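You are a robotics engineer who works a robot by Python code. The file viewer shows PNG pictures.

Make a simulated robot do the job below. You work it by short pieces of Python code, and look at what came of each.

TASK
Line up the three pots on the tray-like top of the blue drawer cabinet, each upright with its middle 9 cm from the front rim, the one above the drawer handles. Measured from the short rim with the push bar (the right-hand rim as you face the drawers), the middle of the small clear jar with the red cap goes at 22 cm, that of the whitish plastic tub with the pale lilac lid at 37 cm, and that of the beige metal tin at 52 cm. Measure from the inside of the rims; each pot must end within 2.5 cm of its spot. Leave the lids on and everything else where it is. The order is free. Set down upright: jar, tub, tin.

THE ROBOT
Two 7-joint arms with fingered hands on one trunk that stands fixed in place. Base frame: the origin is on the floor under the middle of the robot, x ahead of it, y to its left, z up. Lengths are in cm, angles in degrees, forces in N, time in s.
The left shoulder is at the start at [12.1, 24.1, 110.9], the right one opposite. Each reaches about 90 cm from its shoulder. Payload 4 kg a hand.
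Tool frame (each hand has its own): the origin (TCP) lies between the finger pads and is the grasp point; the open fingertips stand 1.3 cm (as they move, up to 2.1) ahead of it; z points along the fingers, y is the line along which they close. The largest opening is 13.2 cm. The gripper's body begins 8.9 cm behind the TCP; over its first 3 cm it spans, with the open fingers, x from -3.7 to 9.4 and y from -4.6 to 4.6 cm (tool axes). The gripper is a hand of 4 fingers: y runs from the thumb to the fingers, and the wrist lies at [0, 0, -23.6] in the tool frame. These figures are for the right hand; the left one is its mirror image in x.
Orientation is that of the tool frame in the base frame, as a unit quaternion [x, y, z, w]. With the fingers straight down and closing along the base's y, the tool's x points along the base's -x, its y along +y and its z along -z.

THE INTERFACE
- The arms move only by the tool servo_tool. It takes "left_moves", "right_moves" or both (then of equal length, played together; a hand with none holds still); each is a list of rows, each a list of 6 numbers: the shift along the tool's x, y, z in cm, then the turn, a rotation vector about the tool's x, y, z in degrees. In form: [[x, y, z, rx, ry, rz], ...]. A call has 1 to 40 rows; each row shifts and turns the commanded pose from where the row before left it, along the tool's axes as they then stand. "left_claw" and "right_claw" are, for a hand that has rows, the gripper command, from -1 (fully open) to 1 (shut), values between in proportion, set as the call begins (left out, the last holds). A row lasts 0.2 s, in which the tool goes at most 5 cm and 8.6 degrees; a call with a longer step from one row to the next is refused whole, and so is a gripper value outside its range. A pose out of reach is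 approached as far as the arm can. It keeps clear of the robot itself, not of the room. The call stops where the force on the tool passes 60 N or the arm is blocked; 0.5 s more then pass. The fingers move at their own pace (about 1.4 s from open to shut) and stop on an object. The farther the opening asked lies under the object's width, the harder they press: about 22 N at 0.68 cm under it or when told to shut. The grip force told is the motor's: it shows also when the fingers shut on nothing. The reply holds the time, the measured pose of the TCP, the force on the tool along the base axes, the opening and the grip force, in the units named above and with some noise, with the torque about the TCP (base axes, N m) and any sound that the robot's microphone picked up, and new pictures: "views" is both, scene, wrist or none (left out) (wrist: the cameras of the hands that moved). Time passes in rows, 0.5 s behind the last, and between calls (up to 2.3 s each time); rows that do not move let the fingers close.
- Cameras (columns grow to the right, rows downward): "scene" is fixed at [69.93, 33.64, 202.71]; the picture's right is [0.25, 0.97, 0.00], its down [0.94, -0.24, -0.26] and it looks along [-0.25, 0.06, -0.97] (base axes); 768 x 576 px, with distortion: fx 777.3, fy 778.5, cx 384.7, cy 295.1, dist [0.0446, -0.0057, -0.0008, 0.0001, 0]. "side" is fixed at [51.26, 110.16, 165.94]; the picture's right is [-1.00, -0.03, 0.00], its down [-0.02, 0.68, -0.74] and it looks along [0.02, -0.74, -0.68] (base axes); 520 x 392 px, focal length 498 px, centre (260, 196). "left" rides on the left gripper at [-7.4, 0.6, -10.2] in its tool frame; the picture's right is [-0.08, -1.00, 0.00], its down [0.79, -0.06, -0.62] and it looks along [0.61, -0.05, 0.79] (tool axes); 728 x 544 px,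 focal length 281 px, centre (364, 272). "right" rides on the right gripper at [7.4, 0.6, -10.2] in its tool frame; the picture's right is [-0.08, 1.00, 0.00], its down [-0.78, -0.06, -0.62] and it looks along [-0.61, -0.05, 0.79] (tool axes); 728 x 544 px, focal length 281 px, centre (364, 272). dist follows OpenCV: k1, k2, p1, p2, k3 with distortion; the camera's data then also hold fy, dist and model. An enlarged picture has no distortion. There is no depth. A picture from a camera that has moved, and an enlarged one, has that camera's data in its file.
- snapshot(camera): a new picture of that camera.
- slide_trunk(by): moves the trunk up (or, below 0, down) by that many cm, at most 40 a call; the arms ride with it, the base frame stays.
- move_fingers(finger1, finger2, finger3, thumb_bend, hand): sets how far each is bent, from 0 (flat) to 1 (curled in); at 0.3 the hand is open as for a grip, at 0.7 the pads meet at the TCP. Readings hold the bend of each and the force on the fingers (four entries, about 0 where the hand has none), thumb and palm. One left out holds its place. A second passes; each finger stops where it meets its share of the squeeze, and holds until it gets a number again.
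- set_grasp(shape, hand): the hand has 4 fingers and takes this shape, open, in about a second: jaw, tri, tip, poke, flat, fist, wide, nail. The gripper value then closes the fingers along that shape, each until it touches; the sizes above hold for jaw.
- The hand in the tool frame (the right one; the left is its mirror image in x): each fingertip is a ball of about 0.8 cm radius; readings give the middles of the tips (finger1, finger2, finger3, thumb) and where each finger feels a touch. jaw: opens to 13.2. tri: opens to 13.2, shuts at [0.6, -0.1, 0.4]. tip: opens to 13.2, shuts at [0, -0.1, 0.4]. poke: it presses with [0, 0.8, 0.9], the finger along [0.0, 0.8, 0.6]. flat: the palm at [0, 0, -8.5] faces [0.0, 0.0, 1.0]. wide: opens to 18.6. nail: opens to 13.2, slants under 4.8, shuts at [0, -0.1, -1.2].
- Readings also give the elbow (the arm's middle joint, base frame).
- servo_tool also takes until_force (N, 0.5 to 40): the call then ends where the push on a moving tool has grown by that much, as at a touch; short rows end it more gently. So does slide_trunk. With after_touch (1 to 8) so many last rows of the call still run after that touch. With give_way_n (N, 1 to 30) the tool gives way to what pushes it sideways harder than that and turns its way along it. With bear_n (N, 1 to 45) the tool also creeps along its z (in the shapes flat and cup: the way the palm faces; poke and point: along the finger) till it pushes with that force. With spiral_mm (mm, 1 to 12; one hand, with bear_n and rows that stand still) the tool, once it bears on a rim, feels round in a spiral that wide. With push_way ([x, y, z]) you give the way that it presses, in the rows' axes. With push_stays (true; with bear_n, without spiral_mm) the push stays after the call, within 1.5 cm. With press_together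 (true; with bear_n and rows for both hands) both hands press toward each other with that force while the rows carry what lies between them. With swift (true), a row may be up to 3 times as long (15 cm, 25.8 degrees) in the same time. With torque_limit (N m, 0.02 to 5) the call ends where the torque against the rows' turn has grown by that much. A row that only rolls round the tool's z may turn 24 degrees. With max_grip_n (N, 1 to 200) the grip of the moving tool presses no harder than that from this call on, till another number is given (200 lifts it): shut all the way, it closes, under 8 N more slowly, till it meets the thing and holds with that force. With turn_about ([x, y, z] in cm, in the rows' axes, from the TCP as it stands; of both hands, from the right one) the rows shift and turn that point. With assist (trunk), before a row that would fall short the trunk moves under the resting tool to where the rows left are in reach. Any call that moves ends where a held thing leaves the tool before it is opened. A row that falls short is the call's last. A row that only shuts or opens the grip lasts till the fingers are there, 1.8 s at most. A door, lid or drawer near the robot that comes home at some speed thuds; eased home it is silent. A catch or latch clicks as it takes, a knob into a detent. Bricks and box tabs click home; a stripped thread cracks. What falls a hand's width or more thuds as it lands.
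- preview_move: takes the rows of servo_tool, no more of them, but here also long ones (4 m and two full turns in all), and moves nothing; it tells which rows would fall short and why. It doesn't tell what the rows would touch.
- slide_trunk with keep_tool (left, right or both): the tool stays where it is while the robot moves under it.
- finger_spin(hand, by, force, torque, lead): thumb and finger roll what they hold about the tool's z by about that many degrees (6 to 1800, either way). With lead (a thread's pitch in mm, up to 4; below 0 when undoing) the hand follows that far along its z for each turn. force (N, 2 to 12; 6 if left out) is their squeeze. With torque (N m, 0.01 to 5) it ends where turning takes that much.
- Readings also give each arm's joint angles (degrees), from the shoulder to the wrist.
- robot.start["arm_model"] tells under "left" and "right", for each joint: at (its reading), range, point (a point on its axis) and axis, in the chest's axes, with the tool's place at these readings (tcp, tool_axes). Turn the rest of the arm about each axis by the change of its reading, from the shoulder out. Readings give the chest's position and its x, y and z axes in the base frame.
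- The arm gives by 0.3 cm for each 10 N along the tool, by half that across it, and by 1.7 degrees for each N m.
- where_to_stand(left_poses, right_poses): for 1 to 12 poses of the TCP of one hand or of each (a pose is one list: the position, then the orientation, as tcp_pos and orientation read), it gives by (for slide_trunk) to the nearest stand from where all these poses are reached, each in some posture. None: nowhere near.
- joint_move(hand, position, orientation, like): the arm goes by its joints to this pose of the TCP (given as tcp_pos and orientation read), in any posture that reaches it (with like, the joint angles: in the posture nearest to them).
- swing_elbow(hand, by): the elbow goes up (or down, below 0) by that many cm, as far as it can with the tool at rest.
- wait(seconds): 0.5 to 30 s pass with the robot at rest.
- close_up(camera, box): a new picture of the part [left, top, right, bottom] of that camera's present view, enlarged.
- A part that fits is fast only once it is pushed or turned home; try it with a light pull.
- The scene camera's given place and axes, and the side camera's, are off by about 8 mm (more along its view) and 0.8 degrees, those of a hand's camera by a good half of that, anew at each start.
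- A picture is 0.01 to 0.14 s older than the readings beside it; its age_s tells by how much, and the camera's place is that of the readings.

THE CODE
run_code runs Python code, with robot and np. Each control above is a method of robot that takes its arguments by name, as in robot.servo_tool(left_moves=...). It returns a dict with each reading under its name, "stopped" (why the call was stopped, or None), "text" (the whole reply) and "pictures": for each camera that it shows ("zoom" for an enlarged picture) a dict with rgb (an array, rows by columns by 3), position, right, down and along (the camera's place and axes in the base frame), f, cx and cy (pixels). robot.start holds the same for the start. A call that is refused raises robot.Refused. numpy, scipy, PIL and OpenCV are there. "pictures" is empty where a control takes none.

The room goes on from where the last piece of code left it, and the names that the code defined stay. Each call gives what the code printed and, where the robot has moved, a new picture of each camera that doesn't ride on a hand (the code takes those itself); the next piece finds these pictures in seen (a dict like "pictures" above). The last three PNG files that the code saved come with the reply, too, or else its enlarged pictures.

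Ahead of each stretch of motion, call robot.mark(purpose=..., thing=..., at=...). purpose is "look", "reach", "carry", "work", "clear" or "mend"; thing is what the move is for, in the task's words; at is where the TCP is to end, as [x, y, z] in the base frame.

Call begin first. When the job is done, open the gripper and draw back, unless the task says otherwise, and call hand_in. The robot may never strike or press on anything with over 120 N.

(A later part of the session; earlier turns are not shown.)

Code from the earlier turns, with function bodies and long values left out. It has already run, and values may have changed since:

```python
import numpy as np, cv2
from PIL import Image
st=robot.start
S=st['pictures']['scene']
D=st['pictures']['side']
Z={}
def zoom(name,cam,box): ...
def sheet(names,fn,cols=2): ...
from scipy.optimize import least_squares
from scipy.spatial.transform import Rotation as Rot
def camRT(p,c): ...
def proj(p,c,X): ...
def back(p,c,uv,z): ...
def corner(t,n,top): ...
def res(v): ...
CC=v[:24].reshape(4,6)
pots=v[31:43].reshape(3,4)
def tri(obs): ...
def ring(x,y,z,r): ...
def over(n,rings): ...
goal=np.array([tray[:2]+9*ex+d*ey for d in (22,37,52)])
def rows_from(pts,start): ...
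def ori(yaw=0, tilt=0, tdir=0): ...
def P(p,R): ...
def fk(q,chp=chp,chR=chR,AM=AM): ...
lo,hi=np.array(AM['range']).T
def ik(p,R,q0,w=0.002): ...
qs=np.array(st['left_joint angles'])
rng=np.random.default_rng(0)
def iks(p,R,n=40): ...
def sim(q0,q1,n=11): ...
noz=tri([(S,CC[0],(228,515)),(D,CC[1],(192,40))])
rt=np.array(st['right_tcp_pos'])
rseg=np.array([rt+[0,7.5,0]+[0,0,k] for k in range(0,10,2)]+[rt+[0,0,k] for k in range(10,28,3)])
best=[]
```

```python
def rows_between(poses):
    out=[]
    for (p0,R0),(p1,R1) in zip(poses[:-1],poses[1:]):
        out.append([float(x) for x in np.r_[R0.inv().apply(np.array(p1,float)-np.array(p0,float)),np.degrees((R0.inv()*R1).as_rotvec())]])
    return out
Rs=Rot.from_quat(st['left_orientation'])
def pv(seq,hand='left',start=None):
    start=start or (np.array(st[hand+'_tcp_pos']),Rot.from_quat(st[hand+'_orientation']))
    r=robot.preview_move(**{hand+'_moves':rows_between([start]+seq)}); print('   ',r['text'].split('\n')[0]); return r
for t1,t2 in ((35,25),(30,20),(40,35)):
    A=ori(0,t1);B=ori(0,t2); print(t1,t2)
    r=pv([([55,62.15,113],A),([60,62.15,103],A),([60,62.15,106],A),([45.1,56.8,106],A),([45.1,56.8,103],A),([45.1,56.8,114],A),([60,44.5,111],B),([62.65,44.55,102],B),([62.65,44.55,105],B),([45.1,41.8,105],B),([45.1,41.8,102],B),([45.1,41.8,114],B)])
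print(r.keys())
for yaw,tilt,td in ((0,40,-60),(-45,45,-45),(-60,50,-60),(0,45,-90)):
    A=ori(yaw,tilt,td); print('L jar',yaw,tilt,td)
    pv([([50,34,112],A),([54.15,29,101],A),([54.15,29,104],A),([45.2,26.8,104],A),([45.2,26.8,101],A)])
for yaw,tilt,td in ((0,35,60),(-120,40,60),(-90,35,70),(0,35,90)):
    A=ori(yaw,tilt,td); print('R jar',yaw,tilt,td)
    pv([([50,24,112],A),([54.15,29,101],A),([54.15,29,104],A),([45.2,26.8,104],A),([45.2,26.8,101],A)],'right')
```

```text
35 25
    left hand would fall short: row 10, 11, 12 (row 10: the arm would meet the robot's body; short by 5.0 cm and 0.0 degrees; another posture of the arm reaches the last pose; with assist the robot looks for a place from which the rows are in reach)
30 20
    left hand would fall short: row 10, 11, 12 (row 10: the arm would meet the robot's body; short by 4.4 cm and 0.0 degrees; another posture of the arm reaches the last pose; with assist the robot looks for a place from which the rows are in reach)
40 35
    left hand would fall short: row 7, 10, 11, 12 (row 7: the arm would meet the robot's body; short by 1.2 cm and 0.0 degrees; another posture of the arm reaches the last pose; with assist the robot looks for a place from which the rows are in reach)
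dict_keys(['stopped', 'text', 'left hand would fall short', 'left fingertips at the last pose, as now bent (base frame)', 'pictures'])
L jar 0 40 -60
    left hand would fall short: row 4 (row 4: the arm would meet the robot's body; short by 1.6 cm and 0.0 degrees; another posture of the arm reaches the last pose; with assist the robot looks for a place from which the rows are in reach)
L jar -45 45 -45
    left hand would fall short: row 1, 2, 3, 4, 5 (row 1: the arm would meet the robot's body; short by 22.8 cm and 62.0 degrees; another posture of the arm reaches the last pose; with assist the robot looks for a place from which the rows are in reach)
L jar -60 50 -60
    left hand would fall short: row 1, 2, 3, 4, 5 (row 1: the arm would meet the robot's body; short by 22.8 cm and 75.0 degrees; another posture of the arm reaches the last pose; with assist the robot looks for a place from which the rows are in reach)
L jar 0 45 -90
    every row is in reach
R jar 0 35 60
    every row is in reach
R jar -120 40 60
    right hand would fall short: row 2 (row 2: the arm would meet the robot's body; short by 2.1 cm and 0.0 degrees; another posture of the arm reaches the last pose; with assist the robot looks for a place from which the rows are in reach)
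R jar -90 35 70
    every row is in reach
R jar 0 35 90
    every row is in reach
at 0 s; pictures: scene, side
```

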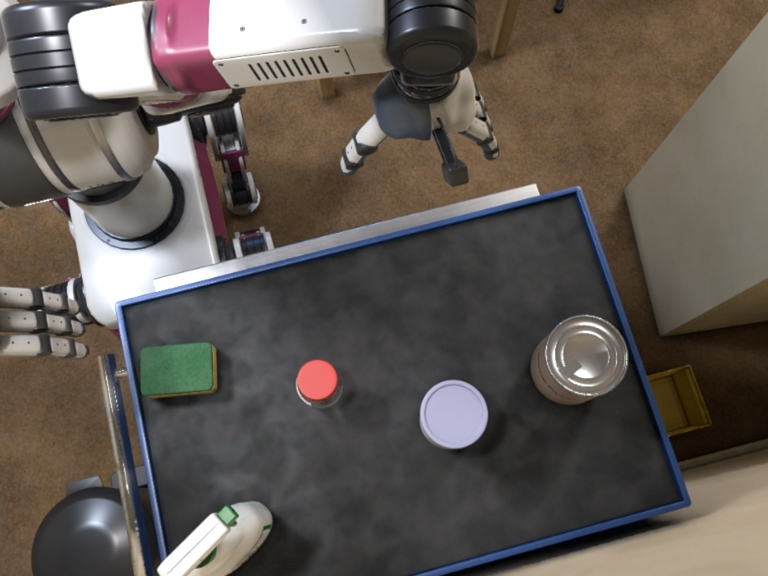

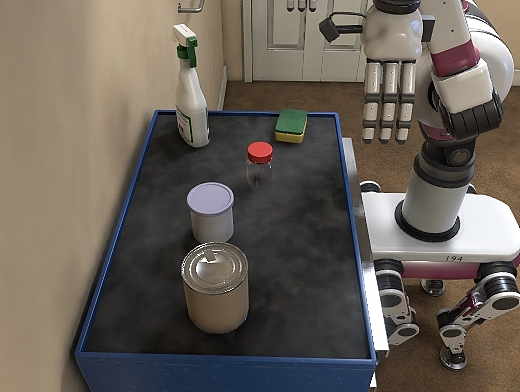

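```python
from scipy.optimize import minimize
def pathinfo(q,n=15):
    T=[fk(qs+s*(q-qs)) for s in np.linspace(0,1,n)]
    hp=np.array([[t[0]+t[1]@np.array(o) for o in ([0,0,1.3],[2.3,8,1],[-2.3,8,1],[0,-8,1],[-8,0,-10],[0,0,-12],[0,0,-23.6])] for t in T]).reshape(-1,3)
    return T,hp
def potclear(hp):
    return [np.min(np.hypot(np.maximum(0,np.linalg.norm(hp[:,:2]-p[:2],axis=1)-p[3]-.4),np.maximum(0,hp[:,2]-p[2]))) for p in pots]
for zend in (111,113):
    def cost(q):
        T,hp=pathinfo(q,11); x,M,_=T[-1]; dip=x[2]-min(t[0][2] for t in T)
        ang=np.degrees(Rot.from_matrix(ori().as_matrix().T@M).as_rotvec())
        return np.sum((x-[54.15,29.5,zend])**2*[.3,.3,3])+0.03*(ang[0]**2+ang[1]**2)+0.003*ang[2]**2+30*max(0,dip-4.0)**2
    s=minimize(cost,[168,28,30,88,-44,-90,108],bounds=list(zip(lo+1,hi-1)),method='L-BFGS-B')
    q=s.x; T,hp=pathinfo(q,31); x,M,_=T[-1]
    print(q.round(1),x.round(1),M.round(2).T,'dip',x[2]-min(t[0][2] for t in T),'pots',np.round(potclear(hp),1),'noz',np.linalg.norm(hp-noz,axis=1).min(),'right',np.linalg.norm(hp[:,None]-rseg,axis=2).min())
    sim(qs,q,7)
    if zend==111: qA=q
    else: qB=q
```

```text
[169.   28.4  27.2  86.8 -34.9 -87.6 112.2] [ 55.4  29.5 110.9] [[-0.99 -0.    0.12]
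 [ 0.    1.    0.02]
 [-0.12  0.02 -0.99]] dip 4.069549040791401 pots [ 2.2  4.3 13.7] noz 11.858939656128106 right 22.664213568482797
  0.0 tcp [ 36.  46. 126.] z [ 0.  0. -1.] y [0. 1. 0.] wrist [ 36.  46. 149.] elbow [ 27.  17. 141.]
  0.2 tcp [ 38.  46. 119.] z [-0.24 -0.12 -0.96] y [-0.08  0.99 -0.1 ] wrist [ 44.  49. 142.] elbow [ 28.  21. 141.]
  0.3 tcp [ 41.  45. 113.] z [-0.42 -0.13 -0.9 ] y [-0.09  0.99 -0.1 ] wrist [ 51.  48. 134.] elbow [ 29.  25. 141.]
  0.5 tcp [ 44.  42. 109.] z [-0.51 -0.08 -0.86] y [-0.05  1.   -0.06] wrist [ 56.  44. 129.] elbow [ 30.  29. 140.]
  0.7 tcp [ 47.  39. 107.] z [-0.49  0.   -0.87] y [ 0.02  1.   -0.01] wrist [ 59.  38. 128.] elbow [ 30.  32. 139.]
  0.8 tcp [ 51.  34. 107.] z [-0.35  0.05 -0.93] y [0.04 1.   0.04] wrist [ 60.  33. 129.] elbow [ 29.  36. 138.]
  1.0 tcp [ 55.  29. 111.] z [-0.12  0.02 -0.99] y [0.   1.   0.02] wrist [ 58.  29. 134.] elbow [ 28.  39. 137.]
[169.   25.2  25.2  81.6 -31.2 -91.2 108.7] [ 55.8  29.5 112.9] [[-0.99 -0.    0.15]
 [ 0.    1.    0.02]
 [-0.15  0.02 -0.99]] dip 4.02377096815917 pots [ 3.6  4.9 13.2] noz 11.406042979736684 right 21.50536028875224
  0.0 tcp [ 36.  46. 126.] z [ 0.  0. -1.] y [0. 1. 0.] wrist [ 36.  46. 149.] elbow [ 27.  17. 141.]
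  0.2 tcp [ 39.  46. 119.] z [-0.23 -0.11 -0.97] y [-0.06  0.99 -0.09] wrist [ 44.  48. 142.] elbow [ 28.  21. 141.]
  0.3 tcp [ 41.  44. 114.] z [-0.4  -0.12 -0.91] y [-0.07  0.99 -0.1 ] wrist [ 51.  47. 136.] elbow [ 29.  25. 141.]
  0.5 tcp [ 45.  42. 111.] z [-0.49 -0.07 -0.87] y [-0.03  1.   -0.06] wrist [ 56.  43. 131.] elbow [ 30.  28. 140.]
  0.7 tcp [ 48.  38. 109.] z [-0.47  0.   -0.88] y [ 0.02  1.   -0.01] wrist [ 59.  38. 130.] elbow [ 30.  31. 140.]
  0.8 tcp [ 52.  34. 110.] z [-0.35  0.04 -0.93] y [0.04 1.   0.03] wrist [ 60.  33. 132.] elbow [ 29.  34. 139.]
  1.0 tcp [ 56.  29. 113.] z [-0.15  0.02 -0.99] y [0.   1.   0.02] wrist [ 59.  29. 136.] elbow [ 29.  38. 138.]
at 0 s; pictures: none, as the robot has not moved
```

```python
x,M,_=fk(qB); u,_,vt=np.linalg.svd(M); RB=Rot.from_matrix(u@vt)
robot.mark(purpose='reach',thing='small clear jar with the red cap',at=[54.15,29.03,100.8])
r=robot.joint_move(hand='left',position=[float(a) for a in x],orientation=[float(a) for a in RB.as_quat()],like=[float(a) for a in qB])
print(r['text'])
L1=robot.snapshot(camera='left')['pictures']['left']
def drawL(p,rings,fn,c=None):
    im=cv2.resize(p['rgb'],None,fx=2,fy=2,interpolation=cv2.INTER_CUBIC)
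    for rg in rings:
        for u in proj(p,CC[2] if c is None else c,ring(*rg))*2:
            if np.all(np.abs(u)<5000): cv2.circle(im,(int(round(u[0])),int(round(u[1]))),1,(0,255,0),-1)
    Image.fromarray(im).save(fn)
drawL(L1,[tuple(pots[0]),(*pots[0,:2],96.7,2.95)],'L.png')
```

```text
time_s: 3.2
left_tcp_pos: [55.89, 29.42, 112.98]
left_orientation: [0.001, 0.997, 0.013, -0.074]
left_ft_force: [0.4, 0.4, -0.6]
left_moment: [0.0, -0.04, 0.01]
left_width: 13.21
left_gripper_force: 0.1
left_shape: jaw
left_bend: [0.3, 0.3, 0.3, 0.3]
left_finger forces: [0.0, 0.0, 0.0, 0.0, 0.0, 0.0]
left_fingertips: [[-2.3, 7.4, 0.59], [0.02, 7.39, 0.49], [2.3, 7.38, 0.56], [0.02, -7.58, 0.4]]
left_joint angles: [169.0, 25.3, 25.4, 81.7, -31.6, -91.2, 108.8]
left_elbow: [28.97, 37.6, 138.02]
right_tcp_pos: [46.05, 0.26, 125.21]
right_orientation: [0.0, 1.0, 0.001, 0.0]
right_ft_force: [-0.5, -0.1, 0.6]
right_moment: [-0.01, 0.01, 0.02]
right_width: 13.16
right_gripper_force: 0.0
right_shape: jaw
right_bend: [0.3, 0.3, 0.3, 0.3]
right_finger forces: [0.0, 0.1, 0.0, 0.1, 0.0, 0.1]
right_fingertips: [[2.28, 7.4, 0.48], [0.04, 7.34, 0.5], [-2.27, 7.34, 0.47], [-0.02, -7.51, 0.31]]
right_joint angles: [169.6, 6.2, 65.4, 73.5, -26.7, -99.2, -32.1]
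right_elbow: [28.58, -25.08, 141.44]
trunk travel left (down, up): [-12.5, 22.6]
chest position: [10.04, 0.04, 111.42]
chest axes: [[0.9617, 0.0001, -0.2741], [0.0, 1.0, 0.0002], [0.2741, -0.0001, 0.9617]]
at 3 s; pictures: scene, side, L.png
```

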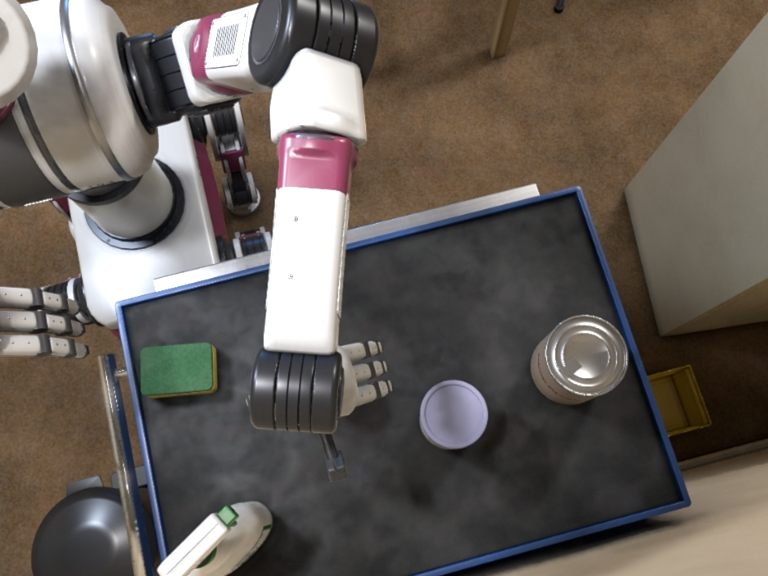

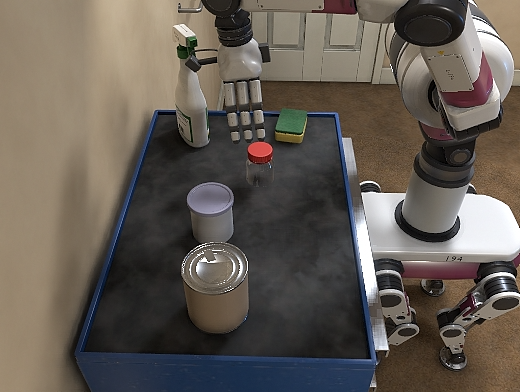

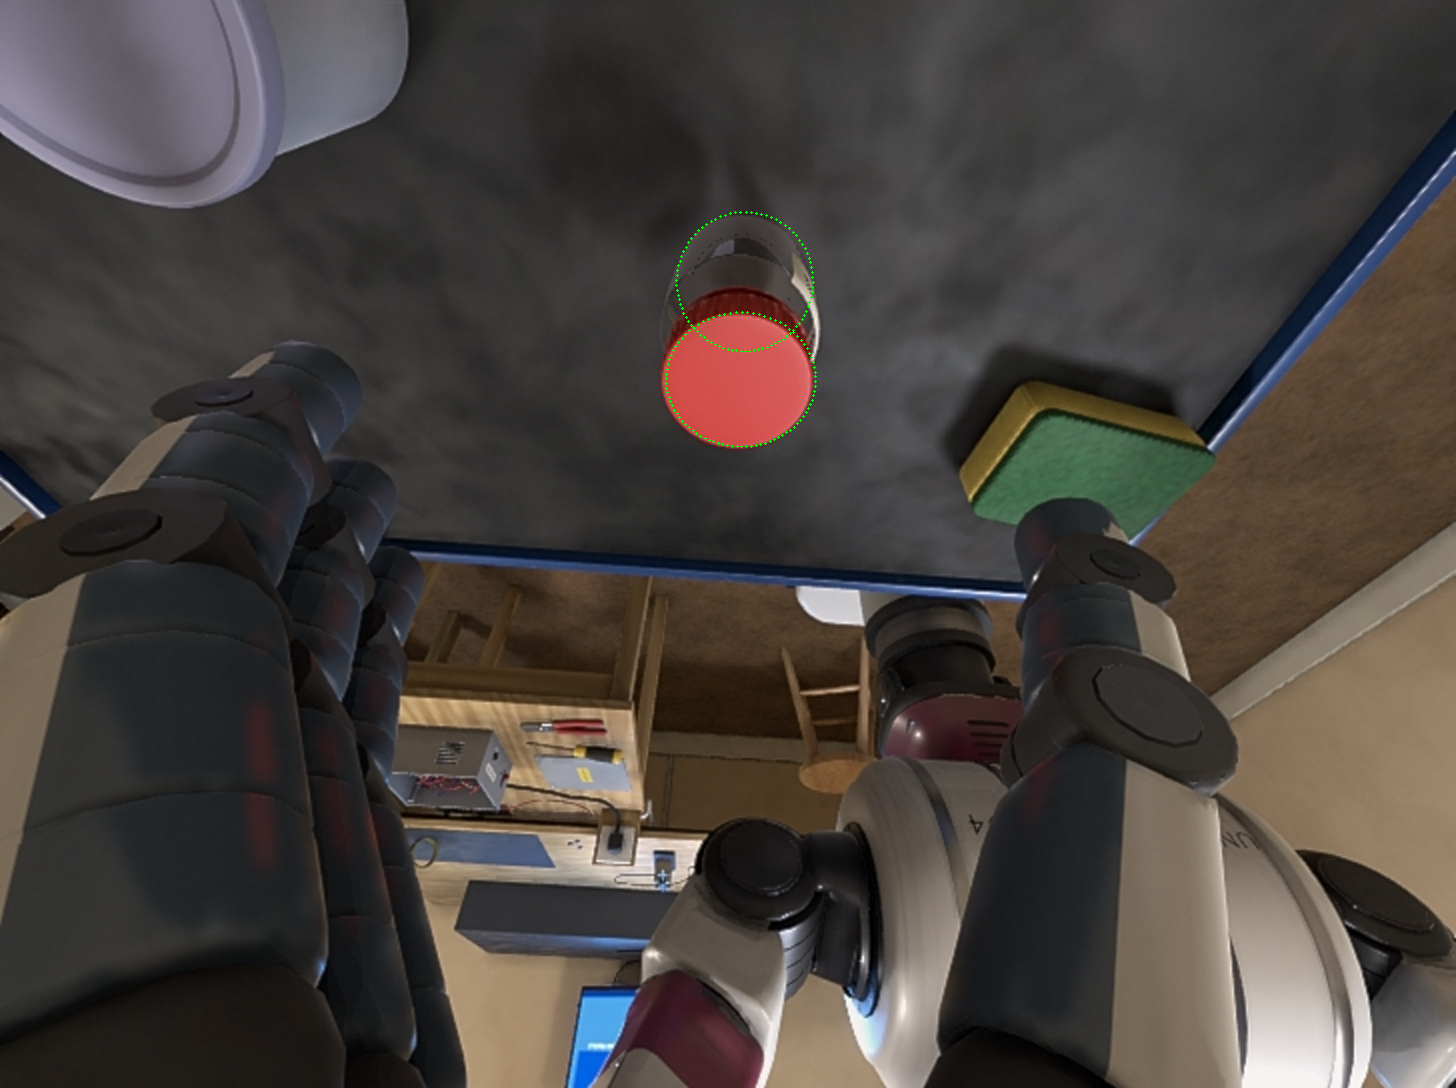

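```python
from scipy.spatial.transform import Slerp
last=r
def cur(): return np.array(last['left_tcp_pos']),Rot.from_quat(last['left_orientation'])
def smooth(way,vmax=3.5,wmax=6.5,blend=3.0,start=None,ease=True):
    W=[start or cur()]+[(np.array(p,float),R) for p,R in way]
    Pn=np.array([w[0] for w in W]); seg=np.linalg.norm(np.diff(Pn,axis=0),axis=1)
    ang=np.array([np.degrees((a[1].inv()*b[1]).magnitude()) for a,b in zip(W[:-1],W[1:])])
    dur=np.maximum(np.maximum(seg/vmax,ang/wmax),1e-3); T=np.r_[0,np.cumsum(dur)]
    sl=Slerp(T,Rot.concatenate([w[1] for w in W]))
    def lin(t): return np.array([np.interp(t,T,Pn[:,k]) for k in range(3)])
    def pos(t):
        for i in range(1,len(W)-1):
            b=min(blend/vmax,dur[i-1]*.5,dur[i]*.5)
            if abs(t-T[i])<b:
                s=(t-T[i]+b)/(2*b); return (1-s)**2*lin(T[i]-b)+2*s*(1-s)*Pn[i]+s*s*lin(T[i]+b)
        return lin(t)
    n=int(np.ceil(T[-1]+1.6)); w=np.ones(n)
    if ease and n>=4: w[0]=.5; w[-1]=.3; w[-2]=.65
    ts=np.r_[0,np.cumsum(w)/w.sum()*T[-1]]; ts[-1]=T[-1]
    return rows_between([(pos(t),sl(min(t,T[-1]))) for t in ts])
def show(r):
    print('t',r['time_s'],'stop',r['stopped'],'tcp',r['left_tcp_pos'],'q',r['left_orientation'],'F',r['left_ft_force'],'M',r['left_moment'],'w',r['left_width'],'grip',r['left_gripper_force'],'ff',r['left_finger forces'],'\n   J',r['left_joint angles'],'elbow',r['left_elbow'])
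    for l in r['text'].split('\n'):
        k=l.split(':')[0]
        if not(k in r and (k.startswith(('left_','right_','chest','trunk','time')))) or 'touch' in k: print('   |',l)
def go(rows,**k):
    global last
    last=robot.servo_tool(left_moves=rows,**k); show(last); return last
RJ=ori(0,0); RT=ori(0,25); RN=ori(0,30)
J=pots[0,:2];Tb=pots[1,:2];N=pots[2,:2]
seq=[([*J,100.7],RJ),([*J,103],RJ),([*goal[0],103],RJ),([*goal[0],100.7],RJ),([*goal[0],110],RJ),([59,44.55,111],RT),([*Tb,101.5],RT),([*Tb,104.5],RT),([*goal[1],104.5],RT),([*goal[1],101.5],RT),([*goal[1],111],RT),([55.5,62.15,113],RN),([*N,103],RN),([*N,106],RN),([*goal[2],106],RN),([*goal[2],103],RN),([*goal[2],116],RN)]
_=pv(seq,start=cur())
```

```text
every row is in reach
at 3 s; pictures: scene, side
```

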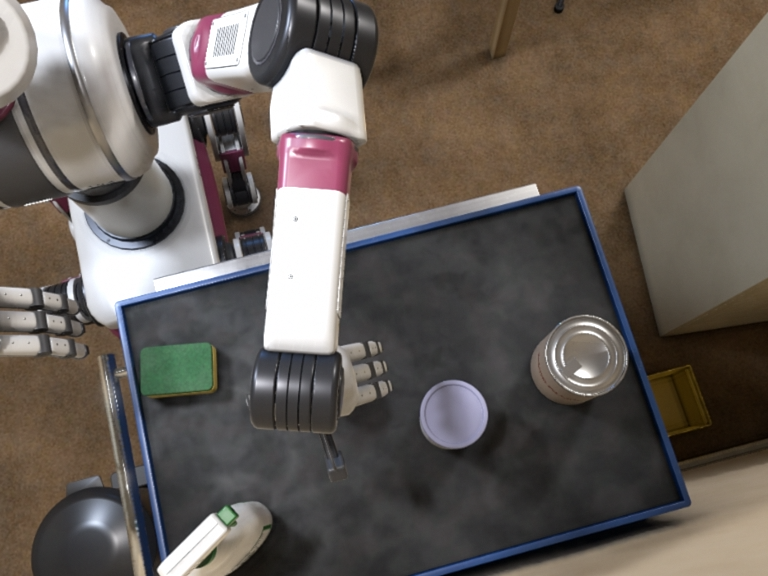

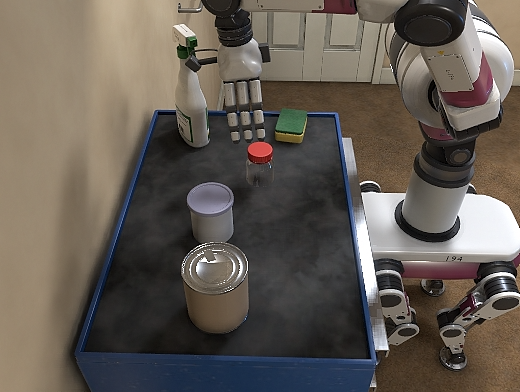

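```python
robot.mark(purpose='reach',thing='small clear jar with the red cap',at=[54.15,29.05,100.7])
go(smooth([([54.15,29.1,106.5],RJ),([54.15,29.1,100.7],RJ)],vmax=2.6),left_claw=-0.45)
go([[0]*6],left_claw=1,max_grip_n=12,views='wrist')
print(last['left_fingertips'])
Image.fromarray(last['pictures']['left']['rgb']).save('L.png')
zoom('dJ2','side',[205,105,315,188]); Image.fromarray(Z['dJ2']['rgb']).save('a.png')
```

```text
t 5.1 stop None tcp [54.14, 29.18, 100.64] q [0.0, 1.0, -0.003, -0.002] F [0.5, 0.4, 0.4] M [-0.03, -0.05, 0.0] w 9.34 grip 0.0 ff [0.1, 0.1, 0.0, 0.1, 0.0, 0.0] 
   J [158.7, 47.0, 41.6, 106.2, -58.5, -77.6, 130.9] elbow [28.61, 47.98, 129.19]
   | left joints allow a turn about the tool's z of: [310.0, -50.0]
t 8.5 stop None tcp [54.17, 29.17, 100.64] q [-0.001, 1.0, -0.003, -0.002] F [0.0, -0.4, -0.4] M [-0.03, -0.04, 0.0] w 4.64 grip 0.1 ff [0.0, 0.4, 0.7, 0.0, 1.0, 0.0] 
   J [158.8, 47.0, 41.5, 106.3, -58.4, -77.6, 130.9] elbow [28.61, 47.98, 129.19]
   | left_touch: [-, [0.07, 1.29, 0.53], [1.74, 0.77, 0.6], [0.02, -4.67, 0.19]]
   | left joints allow a turn about the tool's z of: [310.0, -50.0]
[[-2.29, 1.15, 0.6], [0.0, 1.96, 0.51], [2.29, 1.23, 0.57], [-0.05, -5.48, 0.33]]
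dJ2 (392, 520, 3) {'position': array([ 51.26, 110.16, 165.94]), 'right': array([-1.  , -0.03,  0.  ]), 'down': array([-0.02,  0.68, -0.74]), 'along': array([ 0.02, -0.74, -0.68]), 'f': np.float64(2352.8), 'cx': np.float64(260.0), 'cy': np.float64(429.8), 'age_s': np.float64(0.033)}
at 8 s; pictures: scene, side, L.png, a.png
```

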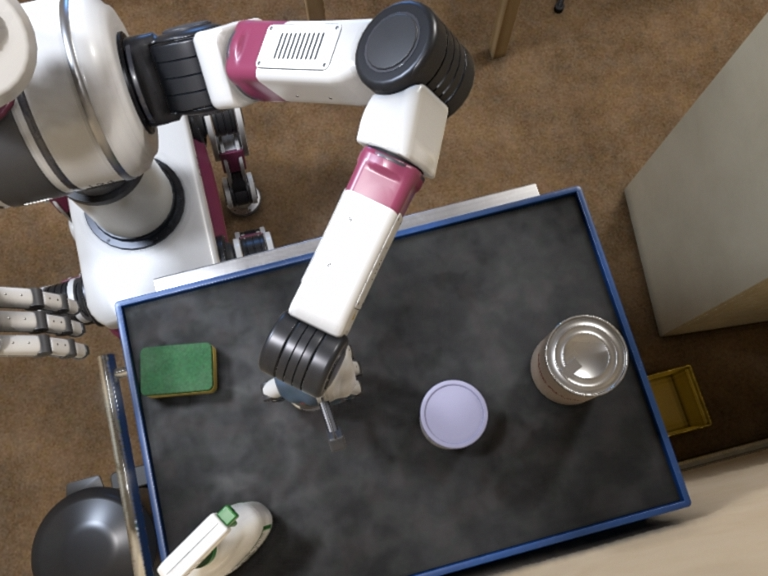

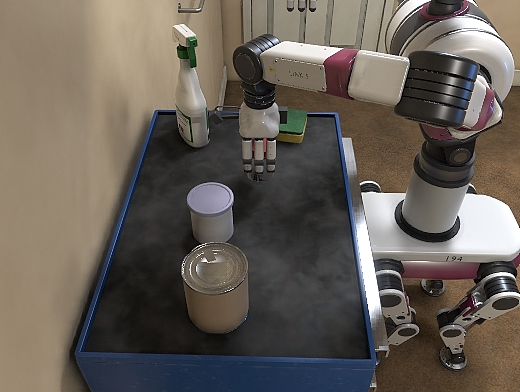

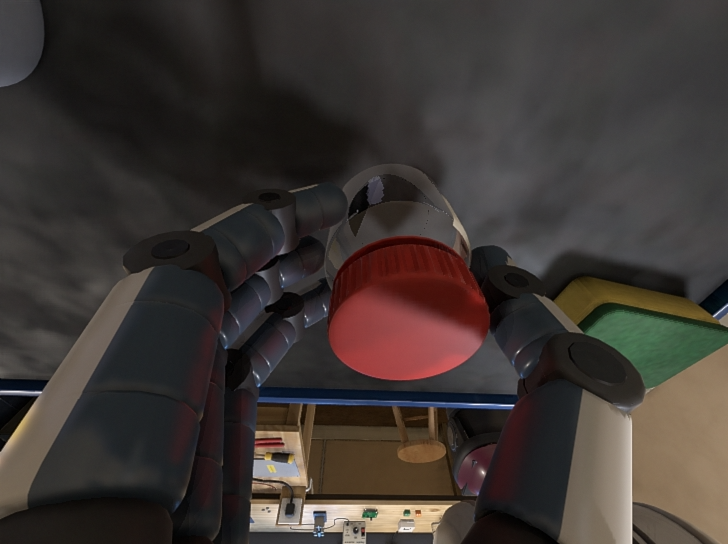

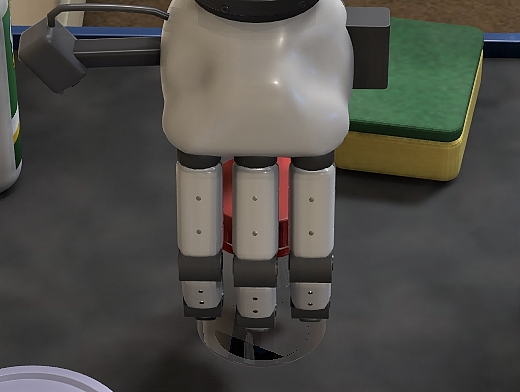

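```python
print(last['text'])
last=robot.wait(seconds=0.5); show(last); print(last['left_fingertips'],last['left_bend'])
p=robot.snapshot(camera='left')['pictures']['left']; Image.fromarray(p['rgb']).save('L.png')
```

```text
time_s: 8.5
left_tcp_pos: [54.17, 29.17, 100.64]
left_orientation: [-0.001, 1.0, -0.003, -0.002]
left_ft_force: [0.0, -0.4, -0.4]
left_mean force: [-0.05, 0.06, 0.18]
left_moment: [-0.03, -0.04, 0.0]
left_width: 4.64
left_gripper_force: 0.1
left_shape: jaw
left_bend: [0.67, 0.62, 0.67, 0.44]
left_finger forces: [0.0, 0.4, 0.7, 0.0, 1.0, 0.0]
left_fingertips: [[-2.29, 1.15, 0.6], [0.0, 1.96, 0.51], [2.29, 1.23, 0.57], [-0.05, -5.48, 0.33]]
left_touch: [-, [0.07, 1.29, 0.53], [1.74, 0.77, 0.6], [0.02, -4.67, 0.19]]
left_joint angles: [158.8, 47.0, 41.5, 106.3, -58.4, -77.6, 130.9]
left_elbow: [28.61, 47.98, 129.19]
right_tcp_pos: [46.05, 0.27, 125.21]
right_orientation: [0.0, 1.0, 0.001, 0.0]
right_ft_force: [-0.4, -0.6, 0.9]
right_mean force: [0.11, -0.02, -0.09]
right_moment: [0.0, -0.02, -0.03]
right_width: 13.16
right_gripper_force: 0.0
right_shape: jaw
right_bend: [0.3, 0.3, 0.3, 0.3]
right_finger forces: [0.0, 0.0, 0.0, 0.0, 0.0, 0.0]
right_fingertips: [[2.28, 7.4, 0.48], [0.04, 7.34, 0.5], [-2.27, 7.34, 0.47], [-0.02, -7.51, 0.31]]
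right_joint angles: [169.4, 6.2, 65.3, 73.6, -26.7, -99.1, -32.2]
right_elbow: [28.4, -24.82, 141.12]
left joints allow a turn about the tool's z of: [310.0, -50.0]
trunk travel left (down, up): [-12.5, 22.6]
chest position: [10.06, 0.06, 111.54]
chest axes: [[0.9623, 0.0, -0.272], [0.0, 1.0, 0.0], [0.272, 0.0, 0.9623]]
t 9.0 stop None tcp [54.17, 29.16, 100.65] q [-0.001, 1.0, -0.003, -0.002] F [0.3, -0.2, 0.5] M [0.02, 0.0, 0.01] w 4.41 grip 12.5 ff [2.3, 2.3, 3.2, 0.1, 8.1, 0.0] 
   J [158.8, 46.9, 41.5, 106.2, -58.4, -77.7, 130.9] elbow [28.61, 47.98, 129.19]
   | left_touch: [[-1.72, 0.51, 0.56], [0.1, 1.27, 0.55], [1.92, 0.74, 0.63], [0.02, -4.69, 0.27]]
[[-2.24, 0.91, 0.57], [0.0, 1.96, 0.51], [2.34, 1.1, 0.67], [0.02, -5.32, 0.36]] [0.69, 0.63, 0.68, 0.45]
at 9 s; pictures: scene, side, L.png
```

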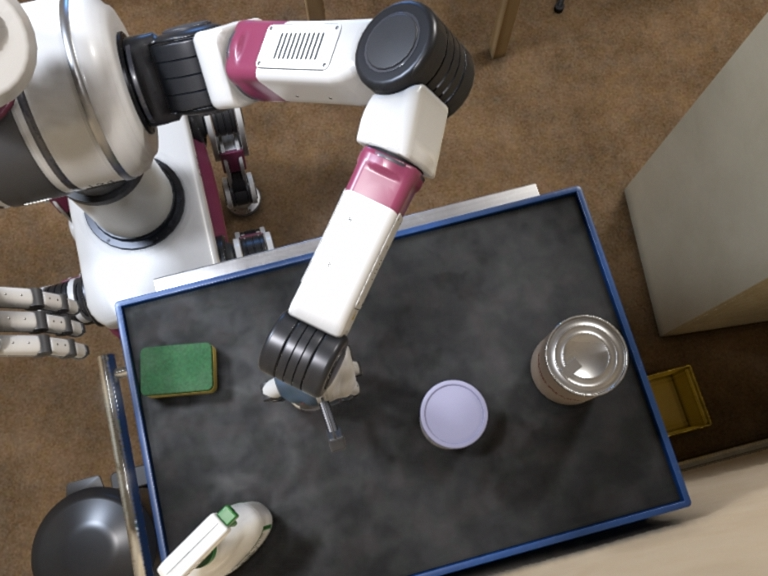

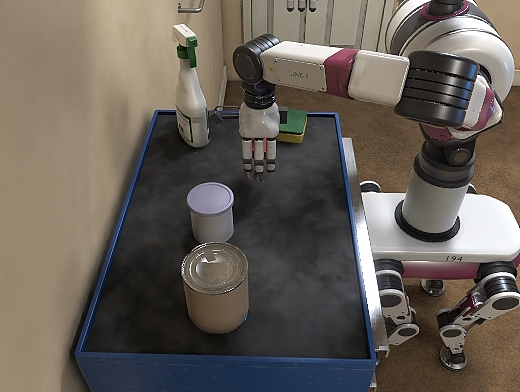

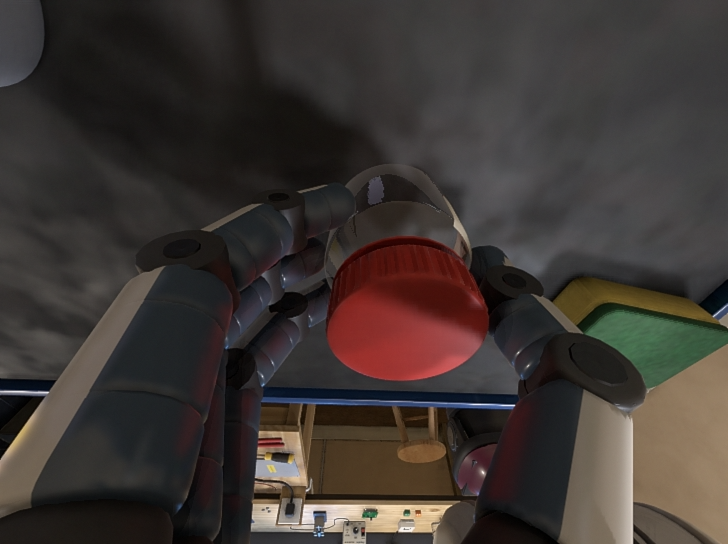

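```python
p0,R0_=cur()
def held_centre(r,rad):
    T=np.array([t for t in r['left_touch'] if t is not None and not isinstance(t,str)],float) if not isinstance(r['left_touch'],str) else None
    return T
off=R0_.apply([0.1,-1.7,0])[:2]; print(off)
g=goal[0]-off
robot.mark(purpose='carry',thing='small clear jar with the red cap',at=[float(g[0]),float(g[1]),100.65])
go(smooth([([*p0[:2],103.6],RJ),([*g,103.6],RJ),([*g,101.3],RJ)],vmax=2.2,blend=2.0))
print(last['left_fingertips'])
go([[0,0,0.25,0,0,0]]*4,until_force=2.5,views='wrist')
Image.fromarray(last['pictures']['left']['rgb']).save('L.png')
```

```text
[-0.1 -1.7]
t 11.3 stop None tcp [45.28, 28.58, 101.24] q [-0.001, 1.0, 0.002, 0.001] F [0.6, 1.0, -0.9] M [0.01, 0.0, -0.01] w 4.31 grip 12.0 ff [4.9, 4.0, 6.3, 0.0, 13.0, 0.0] 
   J [152.2, 62.5, 61.1, 124.0, -65.9, -90.5, 146.3] elbow [25.47, 53.38, 123.38]
   | left_touch: [[-1.85, 0.48, 0.56], [-0.11, 1.35, 0.51], [1.86, 0.73, 0.56], [0.11, -4.56, 0.3]]
   | left joints allow a turn about the tool's z of: [320.0, -30.0]
[[-2.41, 0.84, 0.57], [0.0, 1.89, 0.45], [2.34, 1.1, 0.67], [-0.02, -5.23, 0.38]]
t 12.8 stop stopped in row 4 (left hand): the force on the tool changed by as much as was asked; the commanded pose now lies on the row's line, as far along as the tool got tcp [45.18, 28.58, 100.71] q [-0.001, 1.0, 0.002, 0.001] F [0.5, 0.2, -0.6] M [0.03, -0.02, -0.04] w 4.31 grip 11.7 ff [5.0, 4.1, 6.8, 0.0, 13.7, 0.0] 
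   J [152.0, 62.6, 60.5, 124.8, -66.5, -89.7, 146.8] elbow [25.44, 53.67, 123.49]
   | left_touch: [[-1.89, 0.43, 0.47], [-0.1, 1.33, 0.48], [1.93, 0.65, 0.66], [0.15, -4.45, 0.3]]
   | left joints allow a turn about the tool's z of: [320.0, -30.0]
   | stopped in row 4 (left hand): the force on the tool changed by as much as was asked; the commanded pose now lies on the row's line, as far along as the tool got
at 13 s; pictures: scene, side, L.png
```

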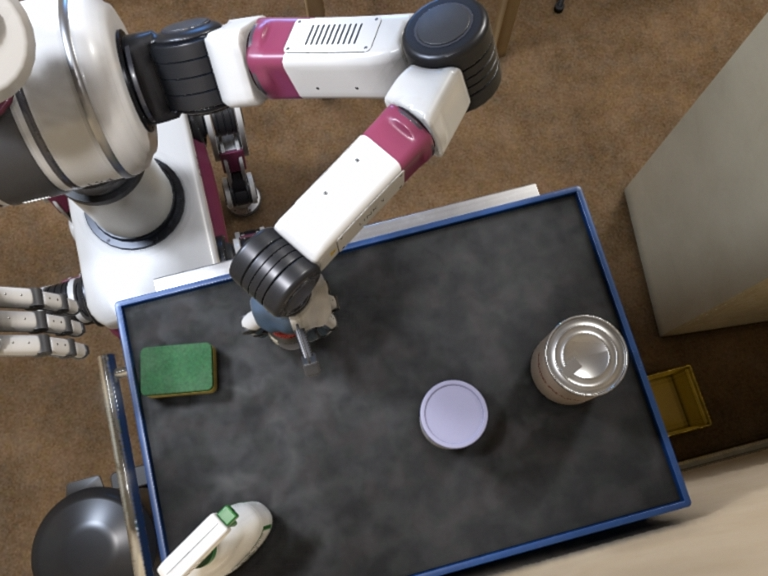

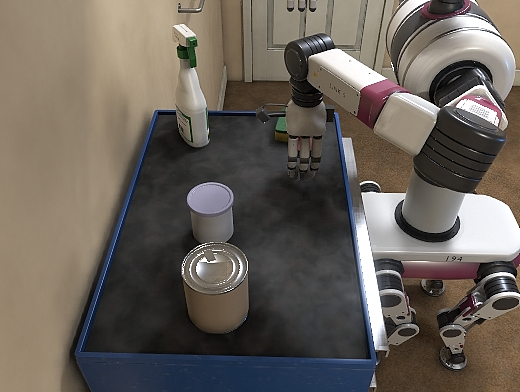

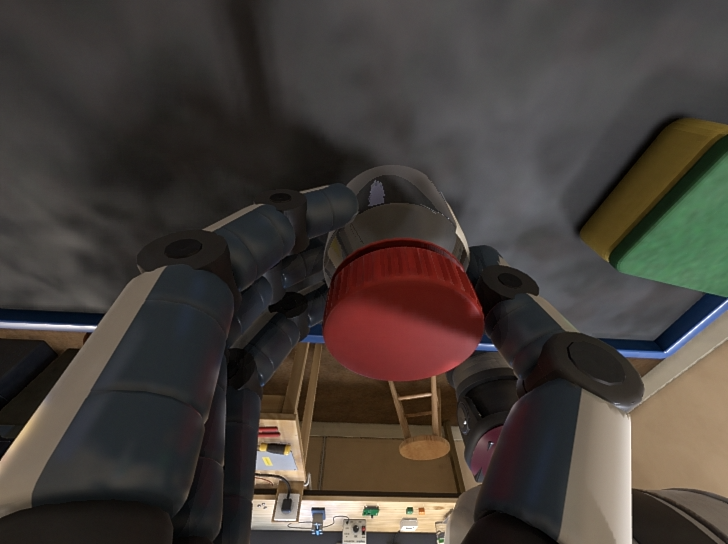

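```python
p0,_=cur()
robot.mark(purpose='clear',thing='small clear jar with the red cap',at=[float(p0[0]),float(p0[1]),108])
go([[0]*6],left_claw=-1)
zT=RT.apply([0,0,1]); gT=np.r_[Tb,101.1]-0.5*zT; preT=gT-8.5*zT; print(gT,preT)
robot.mark(purpose='reach',thing='whitish plastic tub with the pale lilac lid',at=[float(a) for a in gT])
go(smooth([([*p0[:2],109.5],RJ),(preT+[-1,-2,1.2],RT),(preT,RT)],vmax=3.3,blend=3.0),views='wrist')
drawL(last['pictures']['left'],[tuple(pots[1]),(*pots[1,:2],96.7,3.9),(*goal[0],pots[0,2],2.5)],'L.png')
```

```text
t 14.5 stop None tcp [45.19, 28.58, 100.69] q [-0.001, 1.0, 0.001, 0.001] F [1.0, 0.3, 0.3] M [0.02, 0.02, 0.02] w 13.19 grip 0.1 ff [0.1, 0.1, 0.0, 0.0, 0.0, 0.0] 
   J [152.0, 62.6, 60.5, 124.8, -66.5, -89.6, 146.8] elbow [25.39, 53.45, 123.01]
   | left joints allow a turn about the tool's z of: [320.0, -30.0]
[ 62.44  44.55 101.55] [ 58.84  44.55 109.26]
t 17.1 stop None tcp [58.89, 44.49, 109.16] q [0.003, 0.976, -0.002, 0.216] F [-0.2, 0.4, 0.2] M [0.0, -0.01, 0.04] w 13.11 grip 0.1 ff [0.1, 0.0, 0.0, 0.0, 0.0, 0.0] 
   J [154.1, 72.7, 64.6, 101.1, -83.5, -85.8, 116.4] elbow [21.35, 56.09, 119.81]
   | left joints allow a turn about the tool's z of: [290.0, -50.0]
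at 17 s; pictures: scene, side, L.png
```

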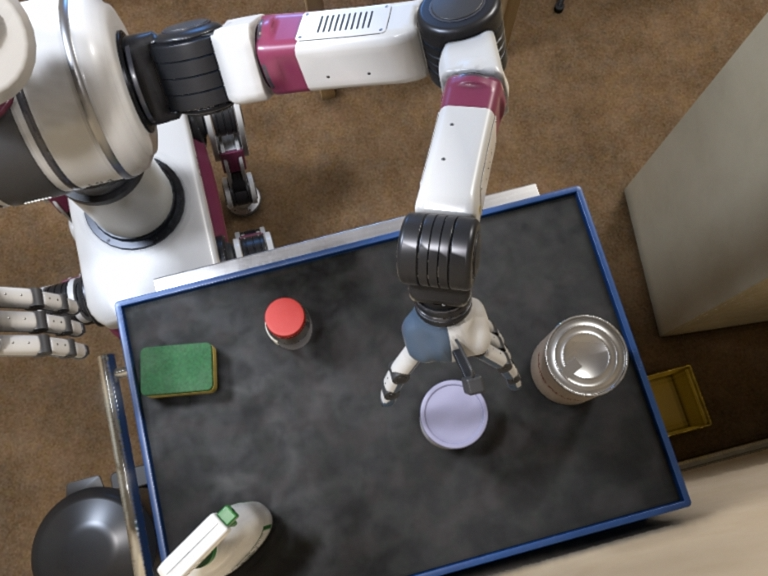

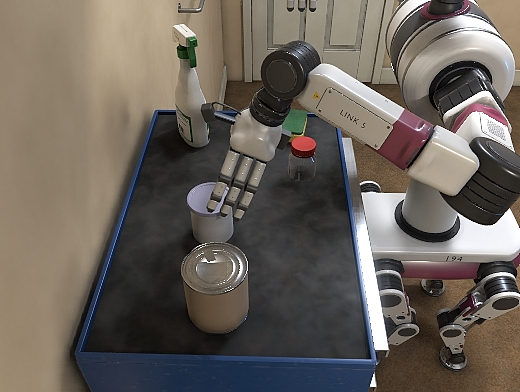

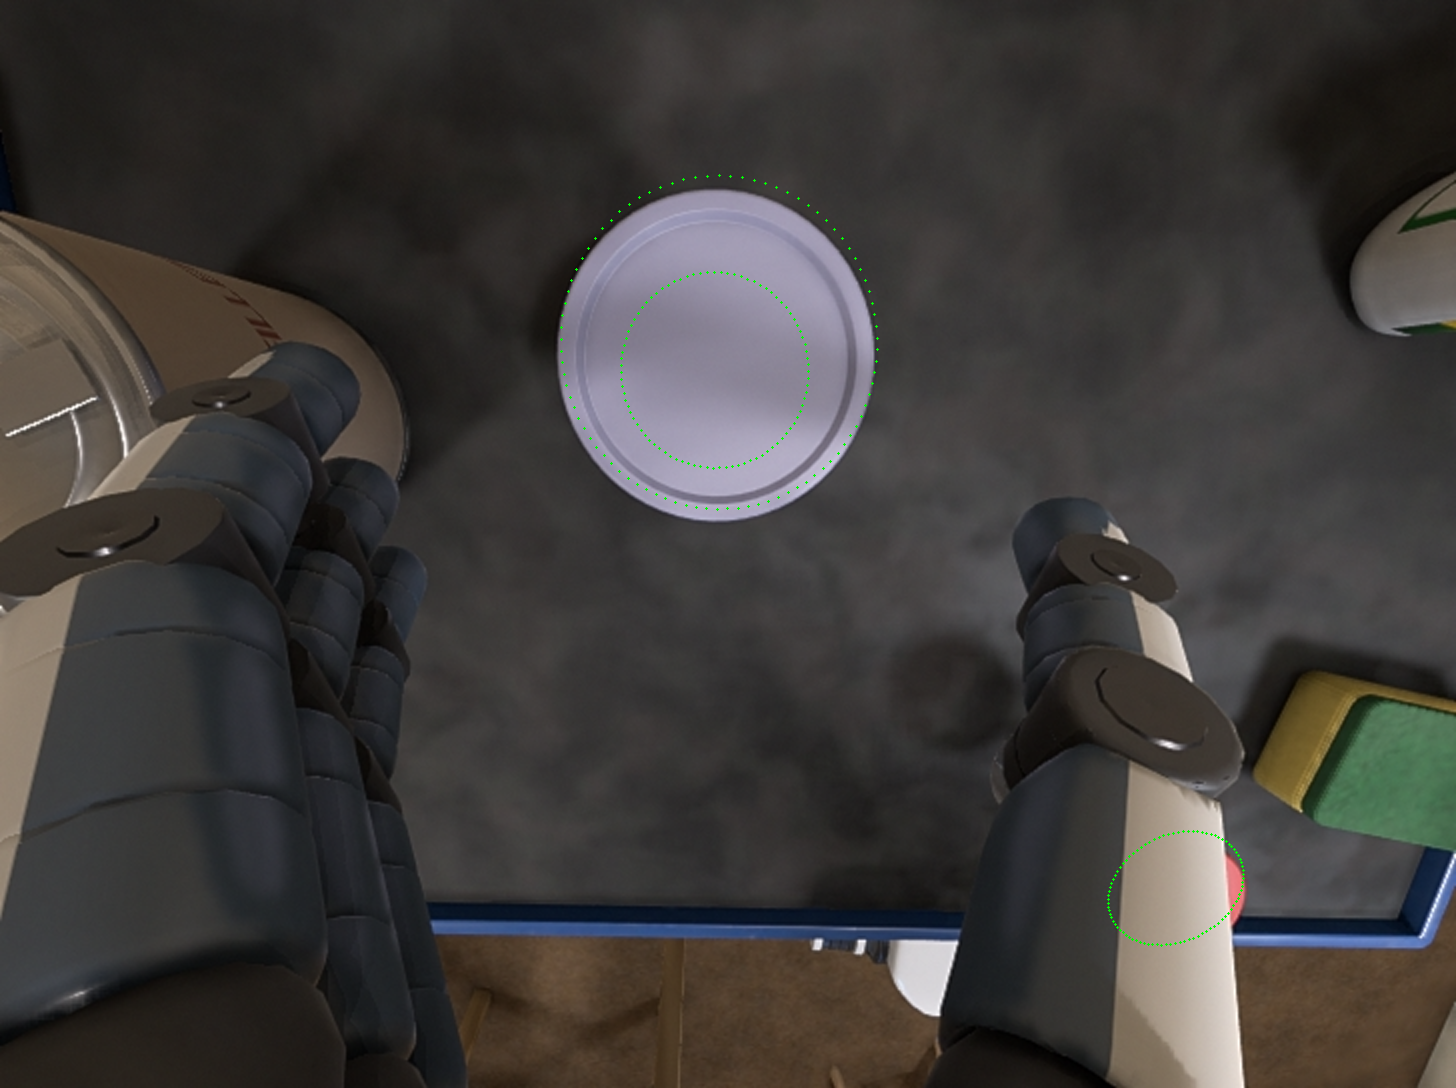

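```python
p=robot.snapshot(camera='left')['pictures']['left']
def lidfit(p,c,z,seed,test):
    im=p['rgb'].astype(int); m=test(im).astype(np.uint8); m=cv2.morphologyEx(m,cv2.MORPH_CLOSE,np.ones((5,5)))
    n,lab=cv2.connectedComponents(m); u=proj(p,c,np.r_[seed,z])[0].round().astype(int)
    cs,_=cv2.findContours((lab==lab[u[1],u[0]]).astype(np.uint8),cv2.RETR_EXTERNAL,cv2.CHAIN_APPROX_NONE)
    Q=back(p,c,max(cs,key=len)[:,0,:]+0.5,z)[:,:2]
    s=least_squares(lambda v:np.linalg.norm(Q-v[:2],axis=1)-v[2],[*seed,4],loss='soft_l1',f_scale=.05); return s.x,np.std(s.fun)
lil=lambda im:(im[...,2]>105)&(im[...,2]>im[...,1]+6)
fit,sd=lidfit(p,CC[2],pots[1,2],Tb,lil); print(fit,sd)
assert np.linalg.norm(fit[:2]-Tb)<0.7
Tb2=0.75*fit[:2]+0.25*Tb
gT=np.r_[Tb2,101.1]-0.5*zT+[0,0.08,0]
robot.mark(purpose='reach',thing='whitish plastic tub with the pale lilac lid',at=[float(a) for a in gT])
go(smooth([(gT,RT)],vmax=2.4),left_claw=-0.8)
print(last['left_fingertips'])
go([[0]*6],left_claw=1,max_grip_n=15,views='wrist')
print(last['left_fingertips'])
Image.fromarray(last['pictures']['left']['rgb']).save('L.png')
zoom('dT2','side',[155,150,275,240]); Image.fromarray(Z['dT2']['rgb']).save('a.png')
```

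```text
[62.3 44.6  4.2] 0.014492712524649457
t 19.0 stop None tcp [62.2, 44.75, 101.55] q [0.0, 0.976, 0.001, 0.218] F [1.1, -0.3, 0.4] M [-0.02, -0.02, 0.02] w 11.75 grip 0.2 ff [0.0, 0.0, 0.0, 0.1, 0.0, 0.1] 
   J [147.4, 72.3, 60.2, 101.1, -88.0, -75.1, 117.2] elbow [22.57, 55.99, 118.19]
   | left joints allow a turn about the tool's z of: [290.0, -50.0]
[[-2.27, 6.67, 0.48], [0.06, 6.7, 0.55], [2.34, 6.7, 0.51], [-0.08, -6.85, 0.5]]
t 21.7 stop None tcp [62.18, 44.76, 101.57] q [0.0, 0.976, 0.001, 0.218] F [0.1, 0.3, 0.1] M [0.03, 0.0, -0.03] w 7.06 grip 7.5 ff [0.1, 0.1, 1.3, 0.0, 0.9, 0.0] 
   J [147.4, 72.3, 60.2, 101.1, -88.1, -75.2, 117.2] elbow [22.57, 55.99, 118.19]
   | left_touch: [-, -, [1.91, 3.01, 0.66], [-0.18, -4.47, -2.43]]
   | left joints allow a turn about the tool's z of: [290.0, -50.0]
[[-2.31, 3.95, 0.46], [-0.05, 4.29, 0.51], [2.28, 3.63, 0.61], [-0.01, -5.03, 0.41]]
dT2 (392, 520, 3) {'position': array([ 51.26, 110.16, 165.94]), 'right': array([-1.  , -0.03,  0.  ]), 'down': array([-0.02,  0.68, -0.74]), 'along': array([ 0.02, -0.74, -0.68]), 'f': np.float64(2158.8), 'cx': np.float64(455.0), 'cy': np.float64(200.3), 'age_s': np.float64(0.035)}
at 22 s; pictures: scene, side, L.png, a.png
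```

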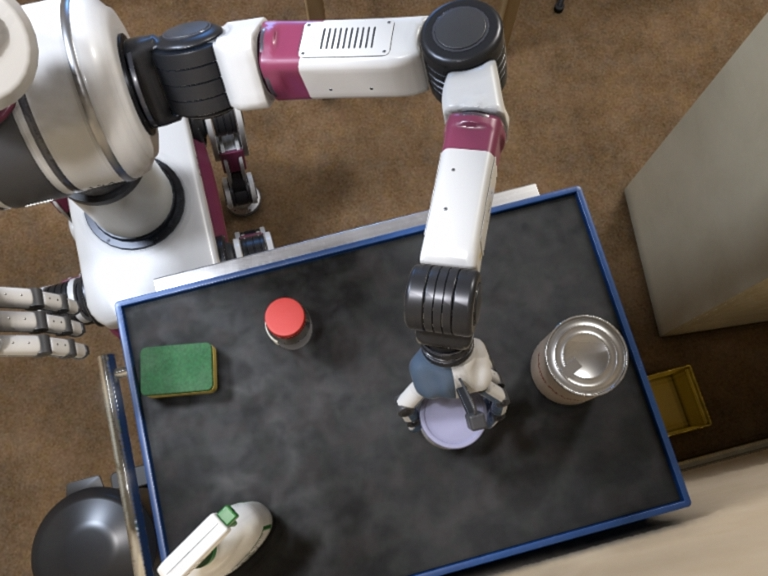

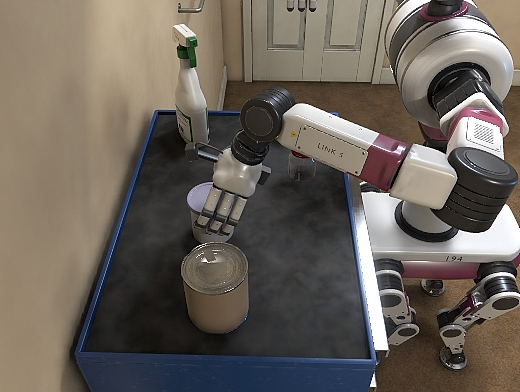

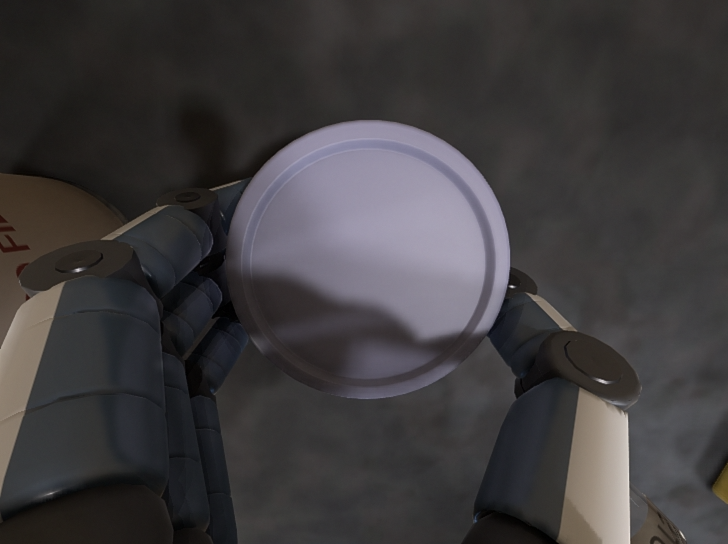

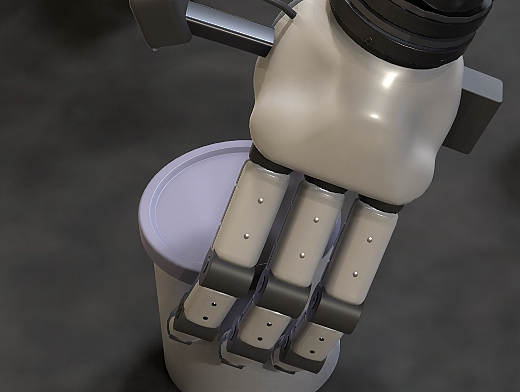

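```python
last=robot.wait(seconds=0.5); show(last); print(last['left_fingertips'],last.get('left_mean force'))
p=robot.snapshot(camera='left')['pictures']['left']
lil2=lambda im:(im[...,2]>45)&(im[...,2]>im[...,1]+2)&(im[...,0]>im[...,1])
drawL(p,[(Tb2[0],Tb2[1],pots[1,2],4.2)],'L.png')
```

```text
t 22.2 stop None tcp [62.19, 44.75, 101.55] q [0.0, 0.976, 0.002, 0.218] F [0.4, 0.3, 0.1] M [0.06, 0.02, 0.0] w 6.77 grip 15.1 ff [4.4, 5.2, 4.5, 0.0, 14.8, 0.0] 
   J [147.4, 72.3, 60.2, 101.1, -88.1, -75.2, 117.3] elbow [22.96, 56.02, 118.17]
   | left_touch: [[-2.06, 3.26, 0.44], [0.08, 3.75, 0.48], [1.97, 3.15, 0.65], [-0.08, -4.06, 0.38]]
[[-2.3, 3.79, 0.52], [-0.04, 4.14, 0.53], [2.24, 3.61, 0.52], [-0.01, -4.68, 0.28]] [-0.35, -0.08, -0.06]
at 22 s; pictures: scene, side, L.png
```

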